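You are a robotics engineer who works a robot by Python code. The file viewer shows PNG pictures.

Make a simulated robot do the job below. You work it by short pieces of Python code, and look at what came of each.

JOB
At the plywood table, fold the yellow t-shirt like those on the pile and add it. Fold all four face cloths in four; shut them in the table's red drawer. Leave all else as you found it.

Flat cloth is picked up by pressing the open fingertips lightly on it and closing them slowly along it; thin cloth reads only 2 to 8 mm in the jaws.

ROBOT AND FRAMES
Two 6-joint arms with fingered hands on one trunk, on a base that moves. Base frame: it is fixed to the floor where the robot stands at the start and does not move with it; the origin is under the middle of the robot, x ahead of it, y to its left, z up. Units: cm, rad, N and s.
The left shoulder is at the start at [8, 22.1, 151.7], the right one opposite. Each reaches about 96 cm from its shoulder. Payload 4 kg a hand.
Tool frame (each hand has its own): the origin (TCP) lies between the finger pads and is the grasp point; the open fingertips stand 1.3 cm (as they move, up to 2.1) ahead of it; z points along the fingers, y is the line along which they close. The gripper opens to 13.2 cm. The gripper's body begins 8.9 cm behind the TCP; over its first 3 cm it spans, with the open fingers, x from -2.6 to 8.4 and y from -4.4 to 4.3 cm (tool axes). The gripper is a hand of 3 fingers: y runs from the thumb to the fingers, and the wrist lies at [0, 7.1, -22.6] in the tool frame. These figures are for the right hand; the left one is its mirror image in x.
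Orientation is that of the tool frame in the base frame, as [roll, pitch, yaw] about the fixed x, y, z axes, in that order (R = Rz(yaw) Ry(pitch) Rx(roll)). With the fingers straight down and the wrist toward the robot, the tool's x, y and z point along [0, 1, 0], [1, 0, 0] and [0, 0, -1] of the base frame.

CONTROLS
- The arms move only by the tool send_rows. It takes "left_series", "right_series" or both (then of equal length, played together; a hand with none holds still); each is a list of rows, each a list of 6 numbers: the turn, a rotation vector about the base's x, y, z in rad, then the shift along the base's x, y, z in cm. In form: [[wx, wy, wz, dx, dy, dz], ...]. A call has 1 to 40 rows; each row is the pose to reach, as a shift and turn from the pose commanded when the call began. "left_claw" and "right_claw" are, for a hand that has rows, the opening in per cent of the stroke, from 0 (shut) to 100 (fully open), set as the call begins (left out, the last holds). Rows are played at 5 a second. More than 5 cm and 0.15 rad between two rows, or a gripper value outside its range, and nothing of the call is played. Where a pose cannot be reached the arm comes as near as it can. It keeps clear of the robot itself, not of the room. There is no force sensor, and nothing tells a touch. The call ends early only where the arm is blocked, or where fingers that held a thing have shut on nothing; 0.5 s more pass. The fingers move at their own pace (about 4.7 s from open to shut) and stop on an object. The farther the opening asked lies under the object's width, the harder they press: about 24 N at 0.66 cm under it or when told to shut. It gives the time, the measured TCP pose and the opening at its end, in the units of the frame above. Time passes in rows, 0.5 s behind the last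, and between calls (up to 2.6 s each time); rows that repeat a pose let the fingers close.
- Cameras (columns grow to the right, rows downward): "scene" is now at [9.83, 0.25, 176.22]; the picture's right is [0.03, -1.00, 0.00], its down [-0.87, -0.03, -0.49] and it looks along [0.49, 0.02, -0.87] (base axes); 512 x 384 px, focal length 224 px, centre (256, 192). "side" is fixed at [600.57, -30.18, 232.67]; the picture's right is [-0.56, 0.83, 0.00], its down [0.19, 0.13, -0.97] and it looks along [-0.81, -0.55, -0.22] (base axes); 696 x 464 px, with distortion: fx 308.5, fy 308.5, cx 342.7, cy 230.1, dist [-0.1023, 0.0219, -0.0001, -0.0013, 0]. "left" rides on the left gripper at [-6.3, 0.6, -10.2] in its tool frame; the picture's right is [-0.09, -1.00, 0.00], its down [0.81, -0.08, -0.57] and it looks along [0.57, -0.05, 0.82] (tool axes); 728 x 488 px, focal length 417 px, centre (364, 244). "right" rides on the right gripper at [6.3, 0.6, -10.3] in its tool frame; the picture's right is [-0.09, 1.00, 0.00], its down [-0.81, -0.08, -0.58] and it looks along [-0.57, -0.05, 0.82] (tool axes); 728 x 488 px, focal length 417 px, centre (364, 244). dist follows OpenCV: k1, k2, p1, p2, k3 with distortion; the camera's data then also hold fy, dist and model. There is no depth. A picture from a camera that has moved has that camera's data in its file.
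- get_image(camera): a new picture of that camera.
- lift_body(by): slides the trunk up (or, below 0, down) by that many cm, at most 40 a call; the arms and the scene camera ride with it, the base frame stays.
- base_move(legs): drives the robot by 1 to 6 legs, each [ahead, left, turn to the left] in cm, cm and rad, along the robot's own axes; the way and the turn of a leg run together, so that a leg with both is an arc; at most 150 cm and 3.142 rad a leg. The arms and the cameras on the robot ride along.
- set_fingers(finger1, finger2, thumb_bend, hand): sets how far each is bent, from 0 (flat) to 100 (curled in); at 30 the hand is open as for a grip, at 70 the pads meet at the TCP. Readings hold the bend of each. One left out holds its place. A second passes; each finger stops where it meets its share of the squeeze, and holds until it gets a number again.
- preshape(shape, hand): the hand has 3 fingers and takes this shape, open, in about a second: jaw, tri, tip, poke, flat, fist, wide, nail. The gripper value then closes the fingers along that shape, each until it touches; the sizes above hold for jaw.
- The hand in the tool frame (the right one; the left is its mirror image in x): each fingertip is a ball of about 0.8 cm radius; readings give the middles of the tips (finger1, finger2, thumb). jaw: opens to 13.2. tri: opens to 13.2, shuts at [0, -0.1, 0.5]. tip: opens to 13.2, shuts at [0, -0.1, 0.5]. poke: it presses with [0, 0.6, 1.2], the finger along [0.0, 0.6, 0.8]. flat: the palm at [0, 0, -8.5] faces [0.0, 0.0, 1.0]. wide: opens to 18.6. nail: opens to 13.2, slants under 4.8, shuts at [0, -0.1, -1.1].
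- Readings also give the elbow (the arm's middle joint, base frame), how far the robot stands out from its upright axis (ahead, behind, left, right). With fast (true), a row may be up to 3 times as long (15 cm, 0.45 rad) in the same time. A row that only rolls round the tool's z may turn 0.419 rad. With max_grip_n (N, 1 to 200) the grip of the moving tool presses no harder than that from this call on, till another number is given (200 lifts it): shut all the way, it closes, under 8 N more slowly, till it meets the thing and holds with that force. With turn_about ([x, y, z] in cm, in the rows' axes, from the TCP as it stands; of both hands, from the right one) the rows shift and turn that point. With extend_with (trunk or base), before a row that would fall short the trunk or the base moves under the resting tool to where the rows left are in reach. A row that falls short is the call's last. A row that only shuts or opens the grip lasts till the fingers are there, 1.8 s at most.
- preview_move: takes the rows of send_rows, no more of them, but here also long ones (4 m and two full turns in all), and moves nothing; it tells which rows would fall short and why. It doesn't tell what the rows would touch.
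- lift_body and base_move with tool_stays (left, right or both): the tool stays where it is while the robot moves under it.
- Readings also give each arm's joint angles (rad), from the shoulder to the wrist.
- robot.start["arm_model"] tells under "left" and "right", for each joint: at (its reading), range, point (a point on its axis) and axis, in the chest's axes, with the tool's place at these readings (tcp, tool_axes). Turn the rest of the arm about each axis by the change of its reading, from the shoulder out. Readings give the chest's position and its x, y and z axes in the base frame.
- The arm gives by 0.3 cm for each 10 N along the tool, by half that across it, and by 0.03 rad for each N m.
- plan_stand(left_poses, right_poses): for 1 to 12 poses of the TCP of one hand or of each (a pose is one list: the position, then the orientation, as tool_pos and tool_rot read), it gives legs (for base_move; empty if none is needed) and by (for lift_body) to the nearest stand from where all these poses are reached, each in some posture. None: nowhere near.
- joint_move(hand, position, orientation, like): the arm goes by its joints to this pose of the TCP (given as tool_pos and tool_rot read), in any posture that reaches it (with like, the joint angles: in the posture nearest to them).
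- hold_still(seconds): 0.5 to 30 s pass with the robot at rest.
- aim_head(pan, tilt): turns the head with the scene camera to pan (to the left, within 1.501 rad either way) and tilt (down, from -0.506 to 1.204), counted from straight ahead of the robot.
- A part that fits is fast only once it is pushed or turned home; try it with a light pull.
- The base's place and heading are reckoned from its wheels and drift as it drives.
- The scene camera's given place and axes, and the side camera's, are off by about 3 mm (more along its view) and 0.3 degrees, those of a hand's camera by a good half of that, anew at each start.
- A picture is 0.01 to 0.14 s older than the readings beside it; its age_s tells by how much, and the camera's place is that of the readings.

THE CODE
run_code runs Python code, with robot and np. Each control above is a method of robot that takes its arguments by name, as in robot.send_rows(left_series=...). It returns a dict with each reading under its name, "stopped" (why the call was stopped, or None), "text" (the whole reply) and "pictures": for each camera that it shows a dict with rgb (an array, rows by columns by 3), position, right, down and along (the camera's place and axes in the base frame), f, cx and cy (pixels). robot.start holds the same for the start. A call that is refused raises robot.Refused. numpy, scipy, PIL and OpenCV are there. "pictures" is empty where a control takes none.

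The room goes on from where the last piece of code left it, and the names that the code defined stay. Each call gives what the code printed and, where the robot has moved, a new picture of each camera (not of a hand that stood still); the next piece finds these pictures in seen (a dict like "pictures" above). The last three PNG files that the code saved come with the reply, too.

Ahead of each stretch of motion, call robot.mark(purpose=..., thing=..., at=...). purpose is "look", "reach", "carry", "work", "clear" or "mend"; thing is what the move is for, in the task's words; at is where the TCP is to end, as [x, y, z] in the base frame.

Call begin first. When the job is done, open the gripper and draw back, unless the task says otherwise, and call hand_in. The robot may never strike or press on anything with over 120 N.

Request:
begin()

```text
The code runs in /workdir/runs/start0.
clock: 0.0
left_tool_pos: [28.34, 18.78, 79.49]
left_tool_rot: [3.14, 0.0, 1.571]
left_grip_width: 13.2
left_shape: jaw
left_bend: [30.0, 30.0, 30.0]
left_fingertips: [[-1.16, 7.47, 0.53], [1.26, 7.33, 0.51], [-0.01, -7.52, 0.38]]
left_joint angles: [-0.12, -0.229, 0.0, 1.55, 0.086, -2.009, 0.129]
left_elbow: [3.2, 22.7, 114.3]
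right_tool_pos: [40.24, -10.26, 79.64]
right_tool_rot: [-3.14, 0.0, 1.571]
right_grip_width: 13.2
right_shape: jaw
right_bend: [30.0, 30.0, 30.0]
right_fingertips: [[1.18, 7.4, 0.45], [-1.21, 7.42, 0.55], [0.02, -7.47, 0.42]]
right_joint angles: [-0.293, 0.14, 0.0, 1.161, 0.202, -1.97, 0.305]
right_elbow: [16.6, -19.5, 115.1]
trunk travel left (down, up): [-76.9, 7.1]
robot x, y, heading: [-0.05, -0.1, 0.002]
stands out: [54.0, 29.0, 30.0, 31.0]
chest position: [0.23, 0.03, 151.65]
chest axes: [[1.0, 0.0, -0.0015], [0.0, 1.0, -0.0002], [0.0015, 0.0002, 1.0]]
head pan, tilt: [0.031, 1.061]
at 0 s; pictures: scene, right, left, side
```

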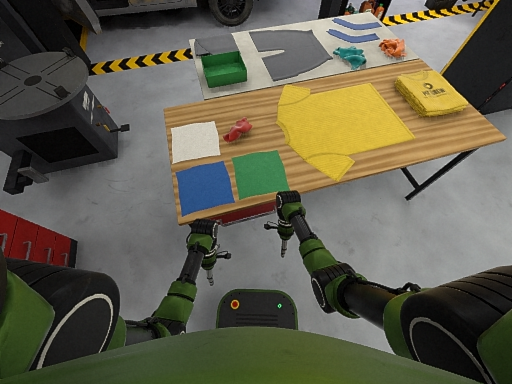

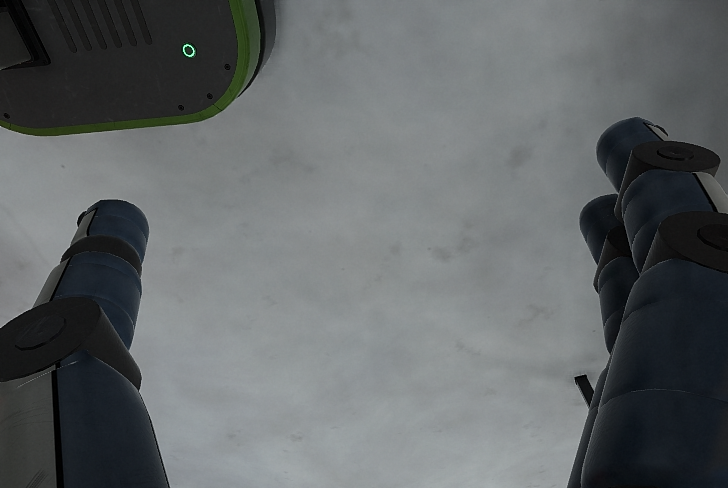

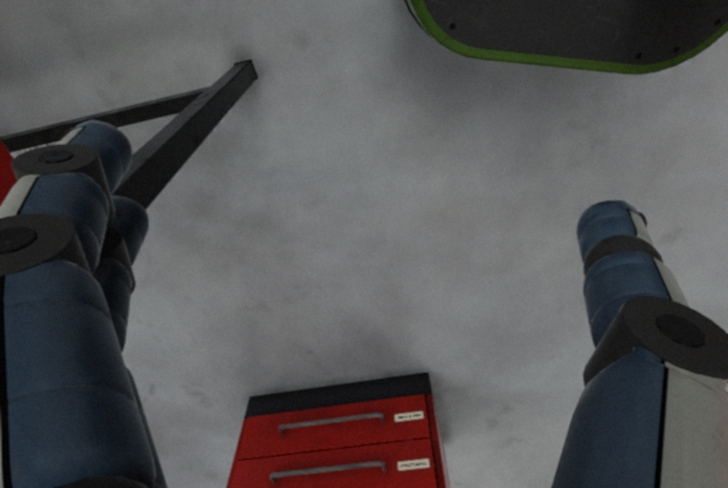

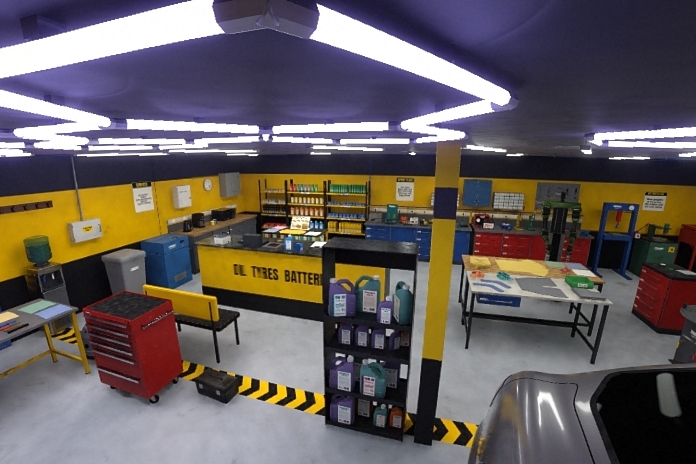

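```python
import numpy as np, cv2
from PIL import Image
S=robot.start
print(S.keys())
for k,v in S['pictures'].items():
    print(k,{a:b for a,b in v.items() if a!='rgb'})
print(S['arm_model'])
im=S['pictures']['scene']['rgb']
def crop(im,x0,y0,x1,y1,s,name):
    c=cv2.resize(np.ascontiguousarray(im[y0:y1,x0:x1]),None,fx=s,fy=s,interpolation=cv2.INTER_CUBIC)
    Image.fromarray(c).save(name)
crop(im,150,0,512,260,4,'a.png')
crop(S['pictures']['side']['rgb'],440,190,696,380,5,'b.png')
```

```text
dict_keys(['stopped', 'text', 'clock', 'left_tool_pos', 'left_tool_rot', 'left_grip_width', 'left_shape', 'left_bend', 'left_fingertips', 'left_joint angles', 'left_elbow', 'right_tool_pos', 'right_tool_rot', 'right_grip_width', 'right_shape', 'right_bend', 'right_fingertips', 'right_joint angles', 'right_elbow', 'trunk travel left (down, up)', 'robot x, y, heading', 'stands out', 'chest position', 'chest axes', 'head pan, tilt', 'pictures', 'arm_model'])
scene {'position': array([  9.83,   0.25, 176.22]), 'right': array([ 3.130e-02, -9.995e-01,  2.000e-04]), 'down': array([-0.8731, -0.0274, -0.4867]), 'along': array([ 0.4865,  0.0151, -0.8736]), 'f': 224.1, 'cx': 256.0, 'cy': 192.0, 'age_s': 0.045}
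right {'position': array([40.86, -3.91, 89.84]), 'right': array([ 9.958e-01, -9.120e-02,  3.000e-04]), 'down': array([-0.0748, -0.8145,  0.5753]), 'along': array([-0.0522, -0.573 , -0.818 ]), 'f': 416.7, 'cx': 364.0, 'cy': 244.0, 'age_s': 0.034}
left {'position': array([28.95, 12.55, 89.74]), 'right': array([-0.9956, -0.0938, -0.0038]), 'down': array([-0.079 ,  0.8149,  0.5742]), 'along': array([-0.0508,  0.5719, -0.8188]), 'f': 416.7, 'cx': 364.0, 'cy': 244.0, 'age_s': 0.042}
side {'position': array([600.57, -30.18, 232.67]), 'right': array([-0.5614,  0.8275,  0.    ]), 'down': array([ 0.1861,  0.1263, -0.9744]), 'along': array([-0.8063, -0.547 , -0.2249]), 'f': 308.5, 'cx': 342.7, 'cy': 230.1, 'fy': 308.5, 'dist': array([-1.023e-01,  2.190e-02, -1.000e-04, -1.300e-03,  0.000e+00]), 'model': 'radial', 'age_s': 0.055}
{'left': {'at': [-0.12113, -0.22846, 0.0, 1.54898, 0.08587, -2.00975, 0.12968], 'range': [[-1.8675, 1.8675], [-1.15192, 2.16421], [0.0, 0.0], [0.03491, 2.56563], [-2.86234, 2.86234], [-2.00713, 2.00713], [-3.00197, 3.00197]], 'point': [[7.76, 22.05, 10.39], [7.77, 22.05, 0.03], [5.26, 22.36, -10.93], [3.07, 22.64, -37.36], [12.67, 21.47, -43.73], [35.05, 18.75, -49.46], [30.58, 18.75, -54.85]], 'axis': [[-0.0015, -0.0002, 1.0], [-0.1208, -0.9927, -0.0004], [0.0, 0.0, 0.0], [-0.1208, -0.9927, -0.0004], [-0.9621, 0.117, 0.2462], [-0.0994, -0.9916, 0.0828], [0.6386, 0.0002, 0.7695]], 'slides': [False, False, False, False, False, False, False], 'tcp': [28.1, 18.74, -72.06], 'tool_axes': [[-0.0001, 1.0, -0.0002], [1.0, 0.0001, 0.0054], [0.0054, -0.0002, -1.0]]}, 'right': {'at': [-0.29269, 0.1398, 0.0, 1.16082, 0.20228, -1.96978, 0.30613], 'range': [[-1.8675, 1.8675], [-1.15192, 2.16421], [0.0, 0.0], [0.03491, 2.56563], [-2.86234, 2.86234], [-2.00713, 2.00713], [-3.00197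, 3.00197]], 'point': [[7.76, -22.12, 10.38], [7.77, -22.12, 0.02], [9.29, -21.66, -11.12], [16.43, -19.52, -36.57], [25.57, -16.76, -43.14], [47.03, -10.29, -49.31], [42.54, -10.3, -54.68]], 'axis': [[0.0015, 0.0002, -1.0], [0.2886, -0.9575, 0.0002], [0.0, 0.0, 0.0], [0.2886, -0.9575, 0.0002], [0.9231, 0.2782, -0.2655], [0.2316, -0.9534, -0.1935], [-0.6415, -0.0002, -0.7671]], 'slides': [False, False, False, False, False, False, False], 'tcp': [40.0, -10.29, -71.88], 'tool_axes': [[-0.0005, 1.0, 0.0002], [1.0, 0.0005, 0.0017], [0.0017, 0.0002, -1.0]]}}
at 0 s; pictures: a.png, b.png
```

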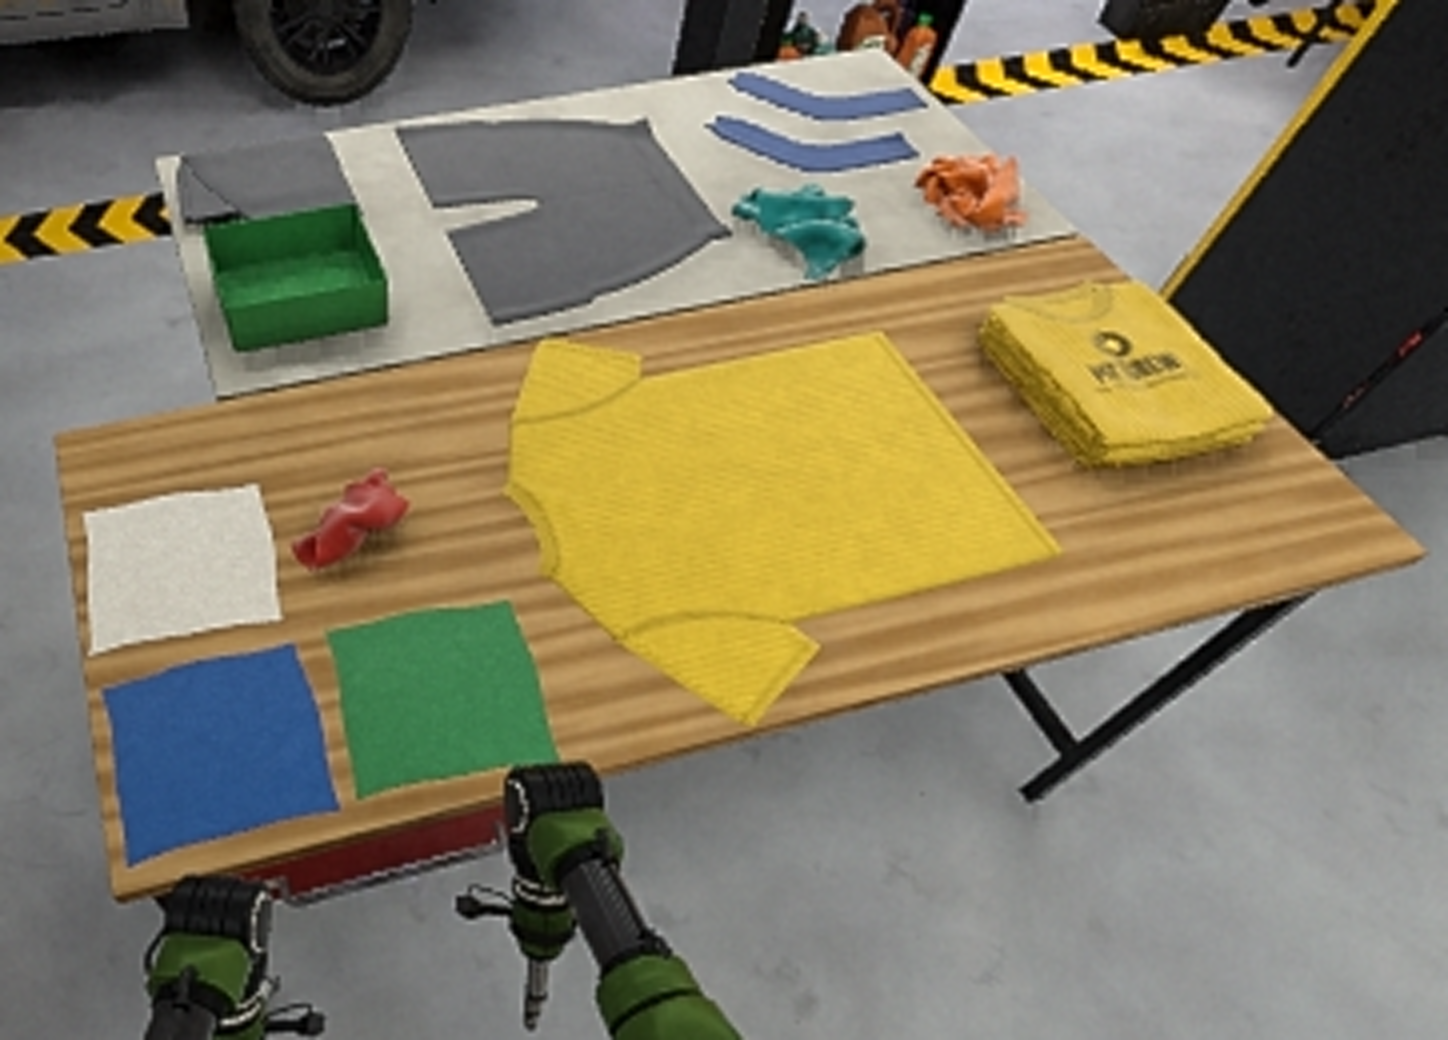

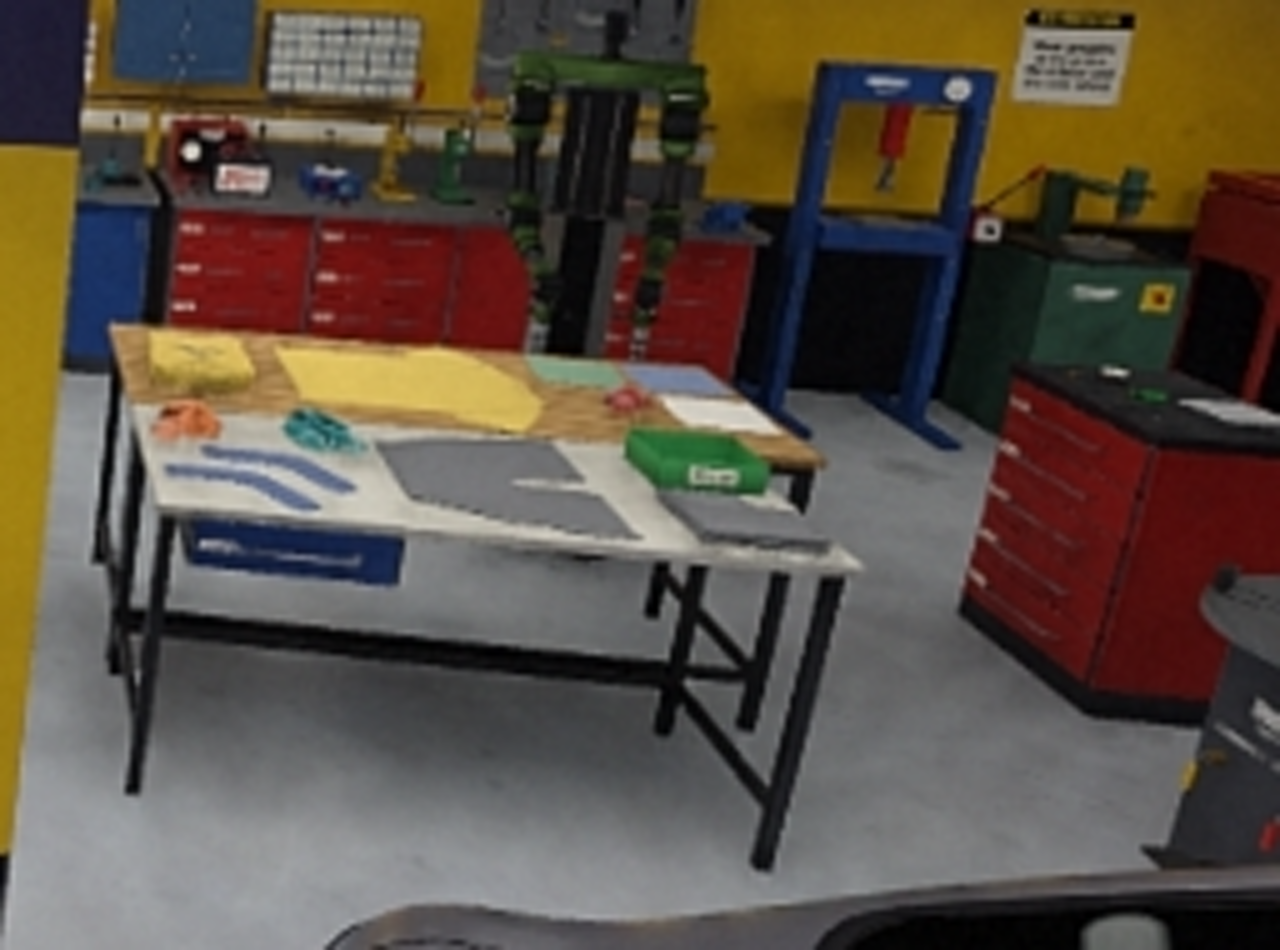

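```python
def ray(c,u,v):
    if 'dist' in c:
        K=np.array([[c['f'],0,c['cx']],[0,c['fy'],c['cy']],[0,0,1.]])
        p=cv2.undistortPoints(np.array([[[u,v]]],float),K,np.array(c['dist']))[0,0]
        x,y=p
    else:
        x=(u-c['cx'])/c['f']; y=(v-c['cy'])/c['f']
    d=np.array(c['along'])+x*np.array(c['right'])+y*np.array(c['down'])
    return np.array(c['position'],float),d/np.linalg.norm(d)
def onz(c,u,v,z):
    o,d=ray(c,u,v); return o+d*(z-o[2])/d[2]
def tri(obs):
    A=np.zeros((3,3));b=np.zeros(3)
    for c,u,v in obs:
        o,d=ray(c,u,v); M=np.eye(3)-np.outer(d,d); A+=M;b+=M@o
    p=np.linalg.solve(A,b)
    return p,[round(float(np.linalg.norm(np.cross(p-ray(c,u,v)[0],ray(c,u,v)[1]))),2) for c,u,v in obs]
def proj(c,P):
    P=np.atleast_2d(np.array(P,float))-np.array(c['position'])
    z=P@np.array(c['along']); x=P@np.array(c['right'])/z; y=P@np.array(c['down'])/z
    if 'dist' in c:
        k1,k2,p1,p2,k3=c['dist']; r2=x*x+y*y
        f=1+k1*r2+k2*r2*r2+k3*r2**3
        x,y=x*f+2*p1*x*y+p2*(r2+2*x*x), y*f+p1*(r2+2*y*y)+2*p2*x*y
    return np.stack([c['cx']+c['f']*x,c['cy']+c.get('fy',c['f'])*y],1)
sc=S['pictures']['scene']; sd=S['pictures']['side']
def A(x,y): return (sc,150+x/4,y/4)
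def B(x,y): return (sd,440+x/5,190+y/5)
print(tri([A(1425,553),B(110,325)]))
print(tri([A(55,437),B(826,460)]))
print(tri([A(1060,552),B(276,348)]))
print(tri([A(883,333),B(302,400)]))
print(tri([A(85,513),B(783,432)]))
print(tri([A(260,485),B(690,429)]))
print(tri([A(880,50),B(160,508)]))
print(tri([A(157,159),B(862,565)]))
```

```text
(array([ 100.22838381, -134.74419427,   82.30752895]), [0.49, 0.49])
(array([117.69443707,  59.31475863,  82.11928848]), [0.12, 0.12])
(array([ 98.27098025, -83.8326608 ,  82.94743339]), [0.53, 0.53])
(array([145.23446876, -70.12245222,  82.90471016]), [0.33, 0.33])
(array([101.56626453,  51.0922029 ,  82.92599884]), [0.02, 0.02])
(array([109.27824711,  27.82462324,  81.69992724]), [0.43, 0.43])
(array([241.59830392, -89.90224352,  82.48560479]), [0.88, 0.88])
(array([193.05209583,  56.59521423,  83.03932629]), [0.45, 0.45])
at 0 s; pictures: none, as the robot has not moved
```

```python
ZT=82.5
for n,p in dict(NL=(116,898),FL=(55,437),NR=(1425,553),FR=(1083,232)).items():
    print(n,onz(*A(*p),ZT).round(1))
def topdown(c,x0,x1,y0,y1,z,s,name=None,grid=10,R=None,org=(0,0)):
    # picture: up = +x, left = +y
    H=int((x1-x0)*s);W=int((y1-y0)*s)
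    xs=x1-(np.arange(H)+.5)/s; ys=y1-(np.arange(W)+.5)/s
    X,Y=np.meshgrid(xs,ys,indexing='ij')
    P=np.stack([X.ravel(),Y.ravel(),np.full(X.size,z)],1)
    if R is not None: P[:,:2]=P[:,:2]@R.T+np.array(org)
    uv=proj(c,P).reshape(H,W,2).astype(np.float32)
    beh=((P-np.array(c['position']))@np.array(c['along'])<=0).reshape(H,W)
    uv[beh]=-100
    out=cv2.remap(np.ascontiguousarray(c['rgb']),uv[...,0]-.5,uv[...,1]-.5,cv2.INTER_CUBIC)
    raw=out.copy()
    if grid:
        ov=out.copy()
        for x in np.arange(np.ceil(x0/grid)*grid,x1,grid):
            r=int((x1-x)*s); cv2.line(ov,(0,r),(W,r),(255,255,255),1)
        for y in np.arange(np.ceil(y0/grid)*grid,y1,grid):
            q=int((y1-y)*s); cv2.line(ov,(q,0),(q,H),(255,255,255),1)
        out=cv2.addWeighted(out,.7,ov,.3,0)
        for x in np.arange(np.ceil(x0/grid)*grid,x1,grid):
            cv2.putText(out,'%g'%x,(2,int((x1-x)*s)-2),0,.45,(255,0,255),1)
        for y in np.arange(np.ceil(y0/grid)*grid,y1,grid):
            cv2.putText(out,'%g'%y,(int((y1-y)*s)+2,12),0,.45,(255,0,255),1)
    if name: Image.fromarray(out).save(name)
    return raw
topdown(sc,20,190,-145,70,ZT,6.5,'a.png');
```

```text
NL [44.5 35.4 82.5]
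FL [117.3  59.2  82.5]
NR [ 100.4 -135.3   82.5]
FR [ 175.8 -112.9   82.5]
at 0 s; pictures: a.png
```

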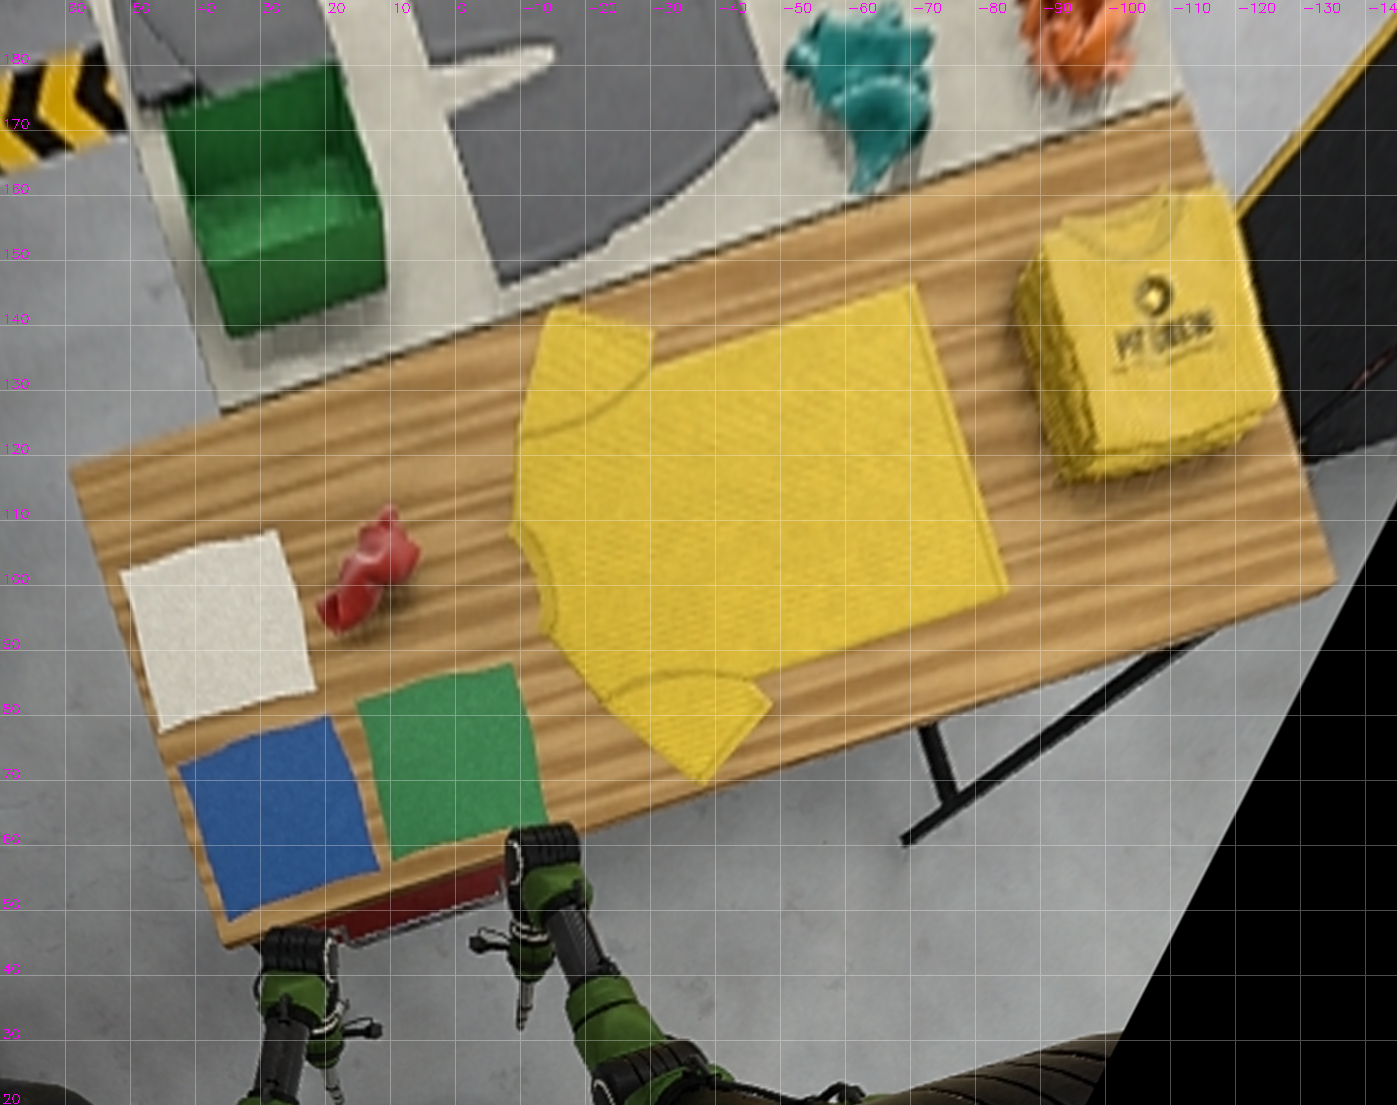

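```python
TH=0.3165; ORG=np.array([44.5,35.4])
def R2(a): return np.array([[np.cos(a),-np.sin(a)],[np.sin(a),np.cos(a)]])
def T2B(p):
    p=np.array(p,float); q=p.copy(); q[:2]=R2(TH)@p[:2]+ORG; return q
def B2T(p):
    p=np.array(p,float); q=p.copy(); q[:2]=R2(TH).T@(p[:2]-ORG); return q
topdown(sc,-20,90,-190,10,ZT,7,'a.png',R=R2(TH),org=ORG);
crop(sc['rgb'],385,60,480,125,12,'b.png')
crop(sc['rgb'],130,180,340,345,6,'c.png')
for p in [(217,328),(222,296),(258,289),(292,296),(298,328)]:
    print(onz(sc,*p,30).round(1),onz(sc,*p,20).round(1))
print(onz(*A(1030,800),0),B2T(onz(*A(1030,800),0)))
```

```text
[ 3.7 21.8 30. ] [ 3.3 23.3 20. ]
[20.  20.7 30. ] [20.7 22.1 20. ]
[24.5 -0.5 30. ] [25.5 -0.6 20. ]
[ 21.3 -20.8  30. ] [ 22.1 -22.2  20. ]
[  5.1 -23.4  30. ] [  4.8 -25.   20. ]
[ 1.04086491e+02 -1.30618969e+02 -2.84217094e-14] [ 4.95473665e+00 -1.76318741e+02 -2.84217094e-14]
at 0 s; pictures: a.png, b.png, c.png
```

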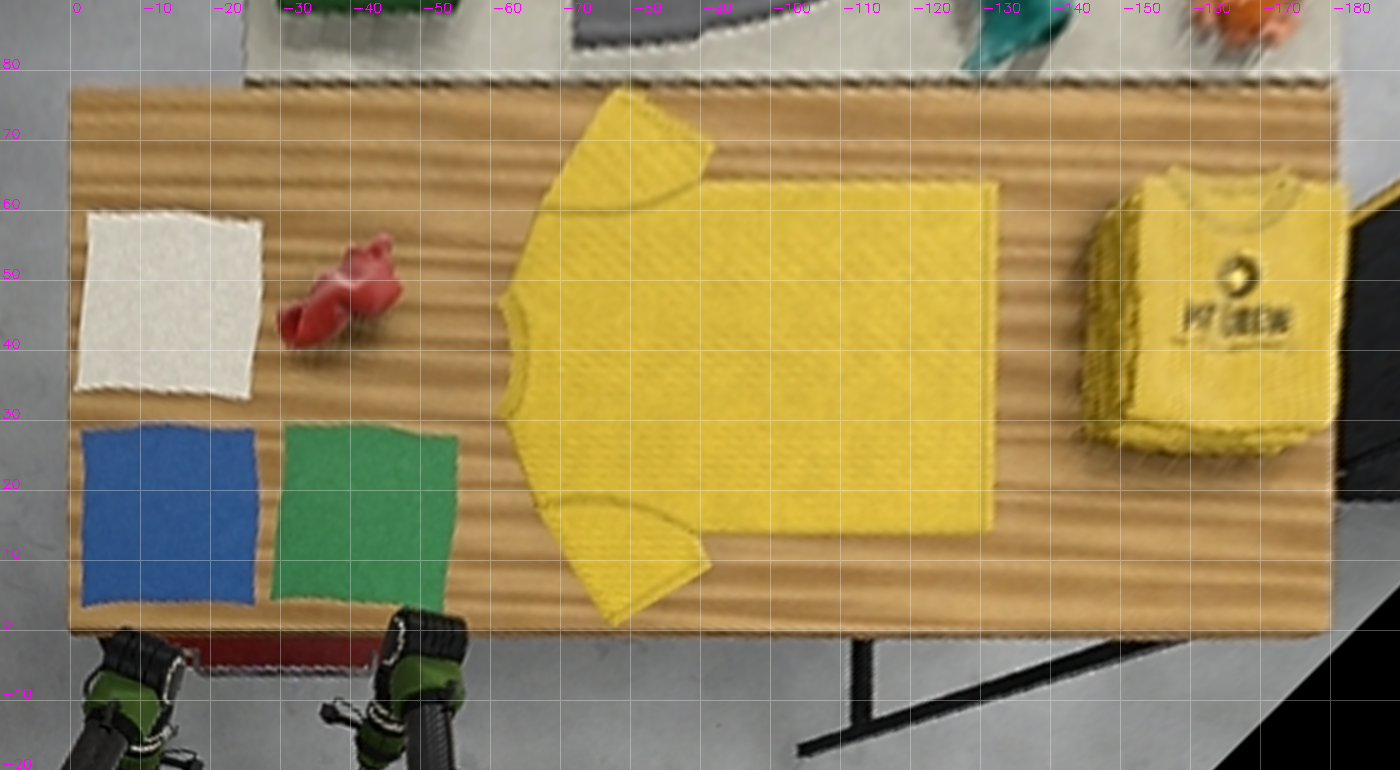

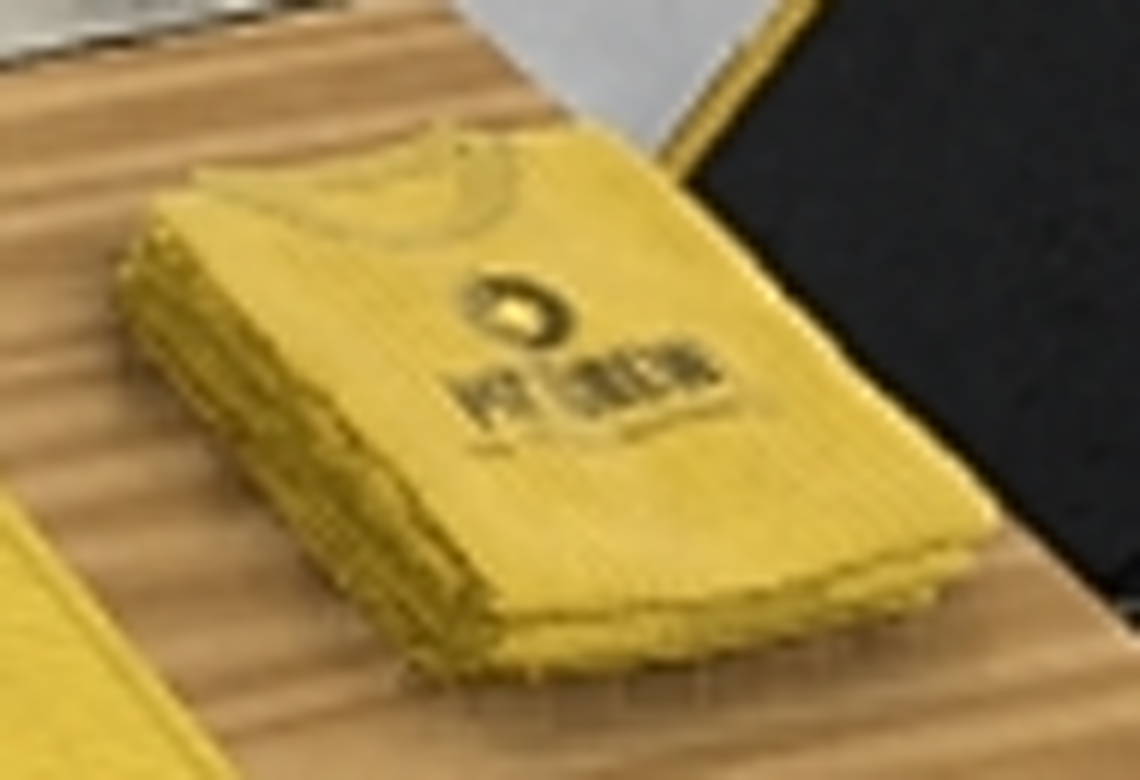

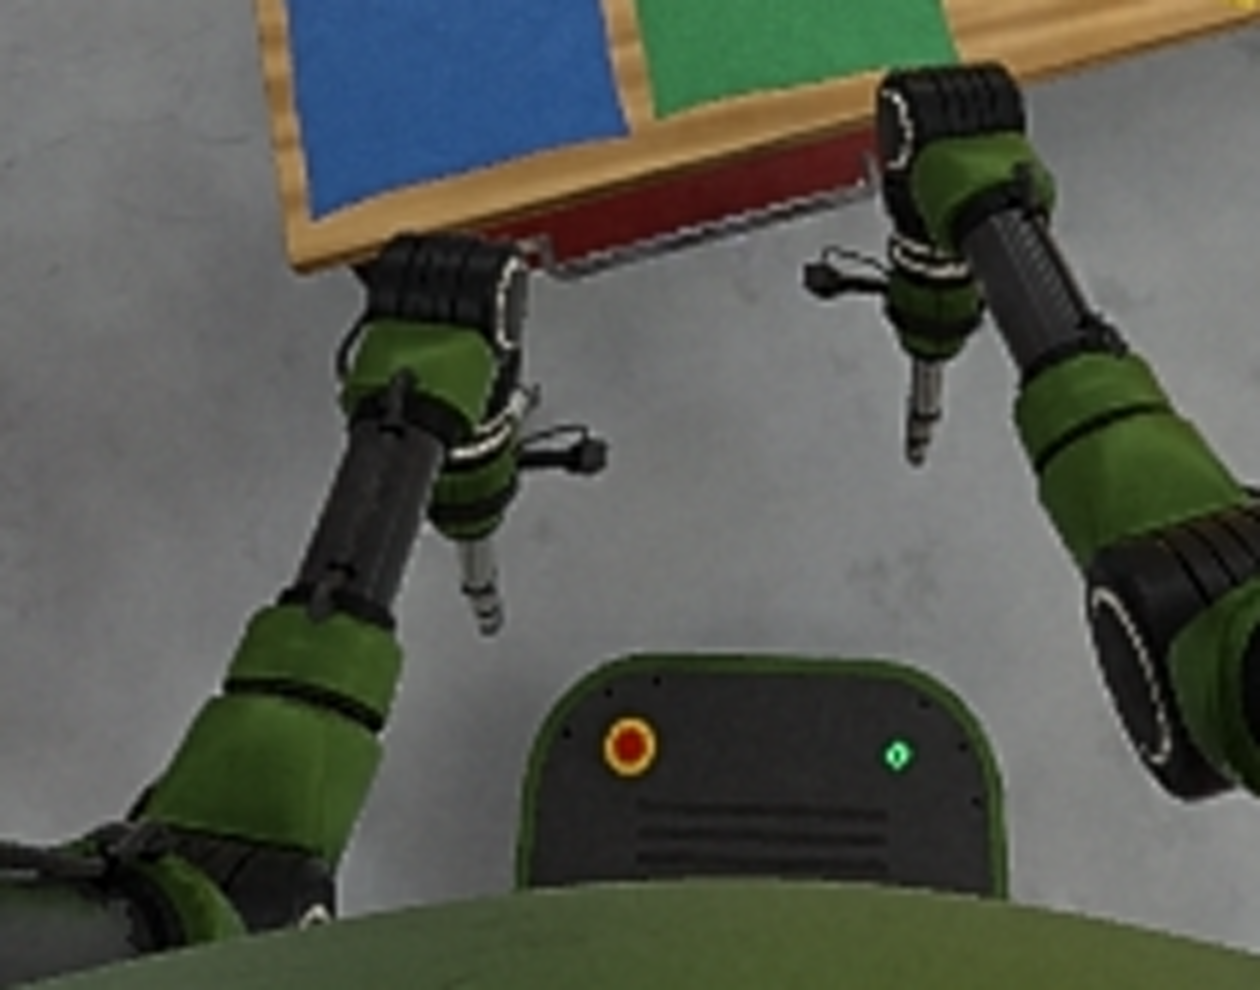

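```python
from scipy.spatial.transform import Rotation as Rot
from scipy.optimize import least_squares
AM=S['arm_model']
JI=[0,1,3,4,5,6]
def fk(hand,q):
    m=AM[hand]; R=np.eye(3); t=np.zeros(3); pts=[]
    for i in range(7):
        p=np.array(m['point'][i]); pts.append(R@p+t)
        if i==2: continue
        a=np.array(m['axis'][i]); a=a/np.linalg.norm(a)
        Ri=Rot.from_rotvec(a*(q[i]-m['at'][i])).as_matrix()
        t=R@(p-Ri@p)+t; R=R@Ri
    return R@np.array(m['tcp'])+t, R@np.array(m['tool_axes']).T, np.array(pts)
def ik(hand,p,Rm,q0):
    m=AM[hand]; lo=np.array([m['range'][i][0] for i in JI]); hi=np.array([m['range'][i][1] for i in JI])
    def full(x):
        q=np.zeros(7); q[JI]=x; return q
    def f(x):
        a,b,_=fk(hand,full(x))
        return np.r_[a-p,30*Rot.from_matrix(b@Rm.T).as_rotvec()]
    x0=np.clip(np.array(q0)[JI],lo+1e-3,hi-1e-3)
    r=least_squares(f,x0,bounds=(lo,hi),xtol=1e-4,ftol=1e-5,max_nfev=40)
    return full(r.x),float(np.linalg.norm(r.fun)),float(np.min(np.r_[r.x-lo,hi-r.x]))
rc=S['pictures']['right']; lc=S['pictures']['left']
crop(rc['rgb'],0,0,300,160,4,'a.png')
for z in (25,30,35):
    print(z,'col',onz(rc,50,62,z).round(1),'basefront',onz(rc,240,20,z).round(1),'led',onz(rc,188,50,z).round(1),onz(sc,130+897/6,180+754/6,z).round(1))
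print(tri([(rc,188,50),(sc,130+897/6,180+754/6)]))
crop(sd['rgb'],525,185,600,275,12,'b.png')
```

```text
25 col [ -5.8 -12.9  25. ] basefront [ 23.1 -10.1  25. ] led [ 14.7 -13.2  25. ] [ 16.2 -13.7  25. ]
30 col [ -2.2 -12.2  30. ] basefront [24.5 -9.6 30. ] led [ 16.7 -12.5  30. ] [ 16.  -13.3  30. ]
35 col [  1.4 -11.5  35. ] basefront [25.9 -9.2 35. ] led [ 18.7 -11.8  35. ] [ 15.7 -12.8  35. ]
(array([ 15.99265241, -13.09151942,  28.1155171 ]), [0.35, 0.35])
at 0 s; pictures: a.png, b.png
```

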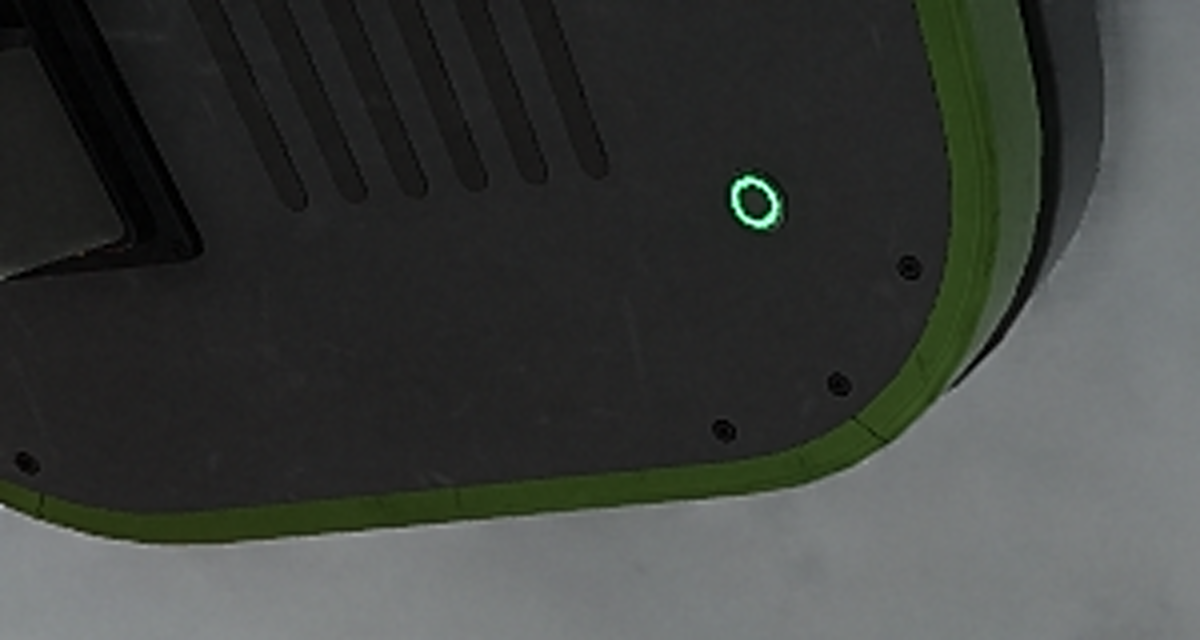

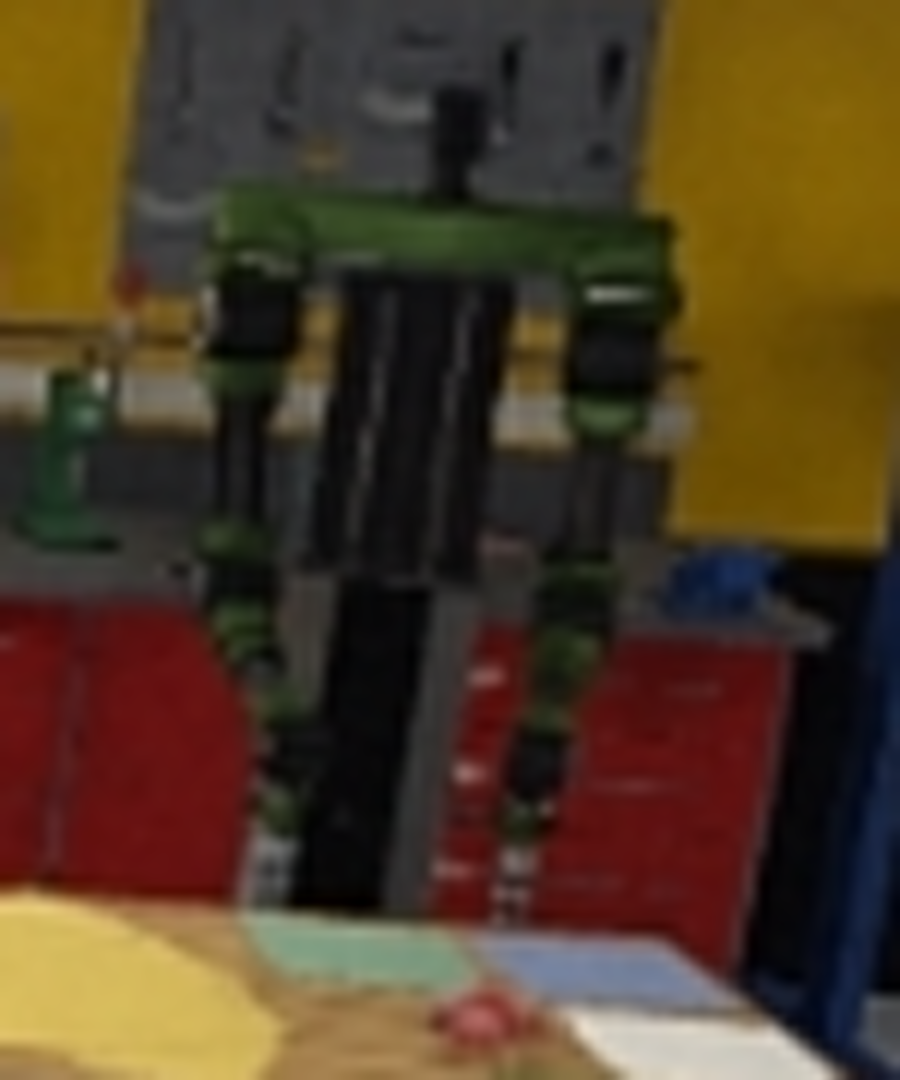

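```python
def Rdown(psi,tilt=0,tdir=0):
    # fingers down, tool y along heading psi; then fingers tilted by tilt toward heading tdir
    y=np.array([np.cos(psi),np.sin(psi),0]); z=np.array([0,0,-1.]); x=np.cross(y,z)
    R=np.stack([x,y,z],1)
    ax=np.array([np.sin(tdir),-np.cos(tdir),0])
    return Rot.from_rotvec(ax*tilt).as_matrix()@R
np.set_printoptions(precision=2,suppress=True,linewidth=170)
for X,Y,Zs in [(32,-22,142),(55,-22,142),(74,-22,137),(45,-10,142)]:
  for sgn in (1,-1):
    q=np.array(AM['right']['at'])
    print('X',X,'Y',Y,'sh',Zs,'sgn',sgn)
    for psi in np.arange(0,3.5,0.131)*sgn:
        q,e,mg=ik('right',np.array([X,Y,84-Zs]),Rdown(psi),q)
        if int(round(abs(psi)/0.131))%3==0: print('  %.2f'%psi,q[JI],'err %.2f mg %.2f'%(e,mg))
```

```text
X 32 Y -22 sh 142 sgn 1
  0.00 [-0.   -0.39  1.95  0.   -2.01  0.01] err 9.76 mg 0.00
  0.39 [-0.01 -0.37  1.96 -0.26 -2.01 -0.48] err 8.68 mg 0.00
  0.79 [-0.08 -0.34  1.98 -0.47 -2.01 -0.87] err 5.81 mg 0.00
  1.18 [-0.21 -0.31  2.01 -0.62 -2.01 -1.17] err 1.78 mg 0.00
  1.57 [-0.29 -0.35  2.06 -0.7  -1.86 -1.44] err 0.00 mg 0.14
  1.97 [-0.3  -0.42  2.11 -0.69 -1.6  -1.72] err 0.00 mg 0.41
  2.36 [-0.26 -0.5   2.16 -0.61 -1.32 -2.05] err 0.00 mg 0.41
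  2.75 [-0.16 -0.55  2.19 -0.4  -1.05 -2.5 ] err 0.00 mg 0.38
  3.14 [-0.09 -0.58  2.2  -0.11 -0.93 -3.  ] err 1.26 mg 0.00
X 32 Y -22 sh 142 sgn -1
  -0.00 [-0.   -0.39  1.95  0.   -2.01  0.01] err 9.76 mg 0.00
  -0.39 [ 0.   -0.37  1.96  0.27 -2.01  0.49] err 8.64 mg 0.00
  -0.79 [ 0.07 -0.34  1.98  0.48 -2.01  0.87] err 5.74 mg 0.00
  -1.18 [ 0.2  -0.31  2.01  0.63 -2.01  1.18] err 1.68 mg 0.00
  -1.57 [ 0.28 -0.35  2.06  0.7  -1.86  1.45] err 0.00 mg 0.15
  -1.97 [ 0.29 -0.43  2.11  0.69 -1.6   1.73] err 0.00 mg 0.41
  -2.36 [ 0.25 -0.5   2.16  0.61 -1.31  2.05] err 0.00 mg 0.41
  -2.75 [ 0.14 -0.56  2.19  0.39 -1.04  2.51] err 0.00 mg 0.38
  -3.14 [ 0.09 -0.58  2.2   0.11 -0.92  3.  ] err 1.42 mg 0.00
X 55 Y -22 sh 142 sgn 1
  0.00 [-0.    0.76  0.47  0.   -2.01  0.  ] err 5.45 mg 0.00
  0.39 [-0.05  0.66  0.66 -0.25 -2.01 -0.39] err 5.34 mg 0.00
  0.79 [-0.08  0.42  1.12 -0.49 -2.01 -0.83] err 3.16 mg 0.00
  1.18 [-0.13  0.34  1.31 -0.64 -1.96 -1.2 ] err 0.00 mg 0.05
  1.57 [-0.15  0.26  1.41 -0.7  -1.75 -1.52] err 0.00 mg 0.26
  1.97 [-0.15  0.18  1.52 -0.67 -1.52 -1.84] err 0.00 mg 0.49
  2.36 [-0.12  0.12  1.6  -0.55 -1.29 -2.2 ] err 0.00 mg 0.72
  2.75 [-0.07  0.07  1.66 -0.32 -1.11 -2.63] err 0.00 mg 0.37
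  3.14 [-0.06  0.05  1.68 -0.11 -1.03 -3.  ] err 2.51 mg 0.00
X 55 Y -22 sh 142 sgn -1
  -0.00 [-0.    0.76  0.47  0.   -2.01  0.  ] err 5.45 mg 0.00
  -0.39 [ 0.04  0.66  0.66  0.25 -2.01  0.39] err 5.34 mg 0.00
  -0.79 [ 0.08  0.42  1.12  0.49 -2.01  0.84] err 3.13 mg 0.00
  -1.18 [ 0.13  0.33  1.31  0.64 -1.95  1.2 ] err 0.00 mg 0.05
  -1.57 [ 0.15  0.26  1.42  0.7  -1.74  1.53] err 0.00 mg 0.26
  -1.97 [ 0.14  0.18  1.52  0.67 -1.51  1.85] err 0.00 mg 0.49
  -2.36 [ 0.12  0.11  1.6   0.55 -1.29  2.2 ] err 0.00 mg 0.72
  -2.75 [ 0.06  0.07  1.66  0.32 -1.11  2.64] err 0.00 mg 0.37
  -3.14 [ 0.06  0.05  1.68  0.12 -1.03  3.  ] err 2.63 mg 0.00
X 74 Y -22 sh 137 sgn 1
  0.00 [-0.    1.07  0.21  0.   -1.86  0.  ] err 5.75 mg 0.14
  0.39 [-0.04  1.07  0.21 -0.24 -1.83 -0.35] err 5.40 mg 0.18
  0.79 [-0.07  1.06  0.21 -0.44 -1.73 -0.68] err 4.39 mg 0.18
  1.18 [-0.09  1.05  0.21 -0.6  -1.57 -0.99] err 2.84 mg 0.18
  1.57 [-0.11  1.04  0.21 -0.71 -1.38 -1.28] err 0.93 mg 0.18
  1.97 [-0.11  1.11  0.03 -0.78 -1.08 -1.5 ] err 0.87 mg 0.00
  2.36 [-0.09  1.1   0.03 -0.74 -0.84 -1.85] err 2.72 mg 0.00
  2.75 [-0.05  1.1   0.03 -0.51 -0.62 -2.36] err 4.05 mg 0.00
  3.14 [-0.02  1.09  0.03 -0.13 -0.51 -3.  ] err 4.79 mg 0.00
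X 74 Y -22 sh 137 sgn -1
  -0.00 [-0.    1.07  0.21  0.   -1.86  0.  ] err 5.75 mg 0.14
  -0.39 [ 0.04  1.07  0.21  0.24 -1.83  0.35] err 5.39 mg 0.18
  -0.79 [ 0.07  1.06  0.21  0.44 -1.73  0.68] err 4.37 mg 0.18
  -1.18 [ 0.09  1.05  0.21  0.6  -1.57  0.99] err 2.82 mg 0.18
  -1.57 [ 0.1   1.04  0.21  0.71 -1.37  1.28] err 0.90 mg 0.18
  -1.97 [ 0.1   1.11  0.03  0.78 -1.08  1.51] err 0.90 mg 0.00
  -2.36 [ 0.08  1.1   0.03  0.73 -0.84  1.86] err 2.74 mg 0.00
  -2.75 [ 0.05  1.1   0.03  0.51 -0.62  2.37] err 4.07 mg 0.00
  -3.14 [ 0.02  1.09  0.03  0.13 -0.51  3.  ] err 4.82 mg 0.00
X 45 Y -10 sh 142 sgn 1
  0.00 [-0.3   0.14  1.4   0.22 -2.01  0.38] err 9.28 mg 0.00
  0.39 [-0.32  0.15  1.36 -0.06 -2.01 -0.1 ] err 10.00 mg 0.00
  0.79 [-0.35  0.13  1.43 -0.32 -2.01 -0.56] err 8.34 mg 0.00
  1.18 [-0.4   0.11  1.53 -0.54 -2.01 -0.96] err 4.64 mg 0.00
  1.57 [-0.48  0.1   1.62 -0.68 -1.99 -1.3 ] err 0.00 mg 0.02
  1.97 [-0.5   0.03  1.71 -0.71 -1.76 -1.6 ] err 0.00 mg 0.24
  2.36 [-0.49 -0.05  1.79 -0.66 -1.52 -1.91] err 0.00 mg 0.49
  2.75 [-0.45 -0.11  1.85 -0.52 -1.28 -2.27] err 0.00 mg 0.71
  3.14 [-0.38 -0.15  1.89 -0.27 -1.1  -2.72] err 0.00 mg 0.28
X 45 Y -10 sh 142 sgn -1
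  -0.00 [-0.3   0.14  1.4   0.22 -2.01  0.38] err 9.28 mg 0.00
  -0.39 [-0.25  0.12  1.49  0.46 -2.01  0.81] err 6.32 mg 0.00
  -0.79 [-0.18  0.11  1.59  0.63 -2.01  1.17] err 1.71 mg 0.00
  -1.18 [-0.14  0.06  1.68  0.71 -1.86  1.48] err 0.00 mg 0.15
  -1.57 [-0.13 -0.02  1.76  0.69 -1.62  1.78] err 0.00 mg 0.39
  -1.97 [-0.16 -0.09  1.83  0.59 -1.37  2.12] err 0.00 mg 0.64
  -2.36 [-0.22 -0.14  1.88  0.39 -1.16  2.53] err 0.00 mg 0.47
  -2.75 [-0.28 -0.16  1.9   0.1  -1.05  3.  ] err 0.57 mg 0.00
  -3.14 [-0.09 -0.21  1.91  0.2  -0.97  3.  ] err 9.23 mg 0.00
at 0 s; pictures: none, as the robot has not moved
```

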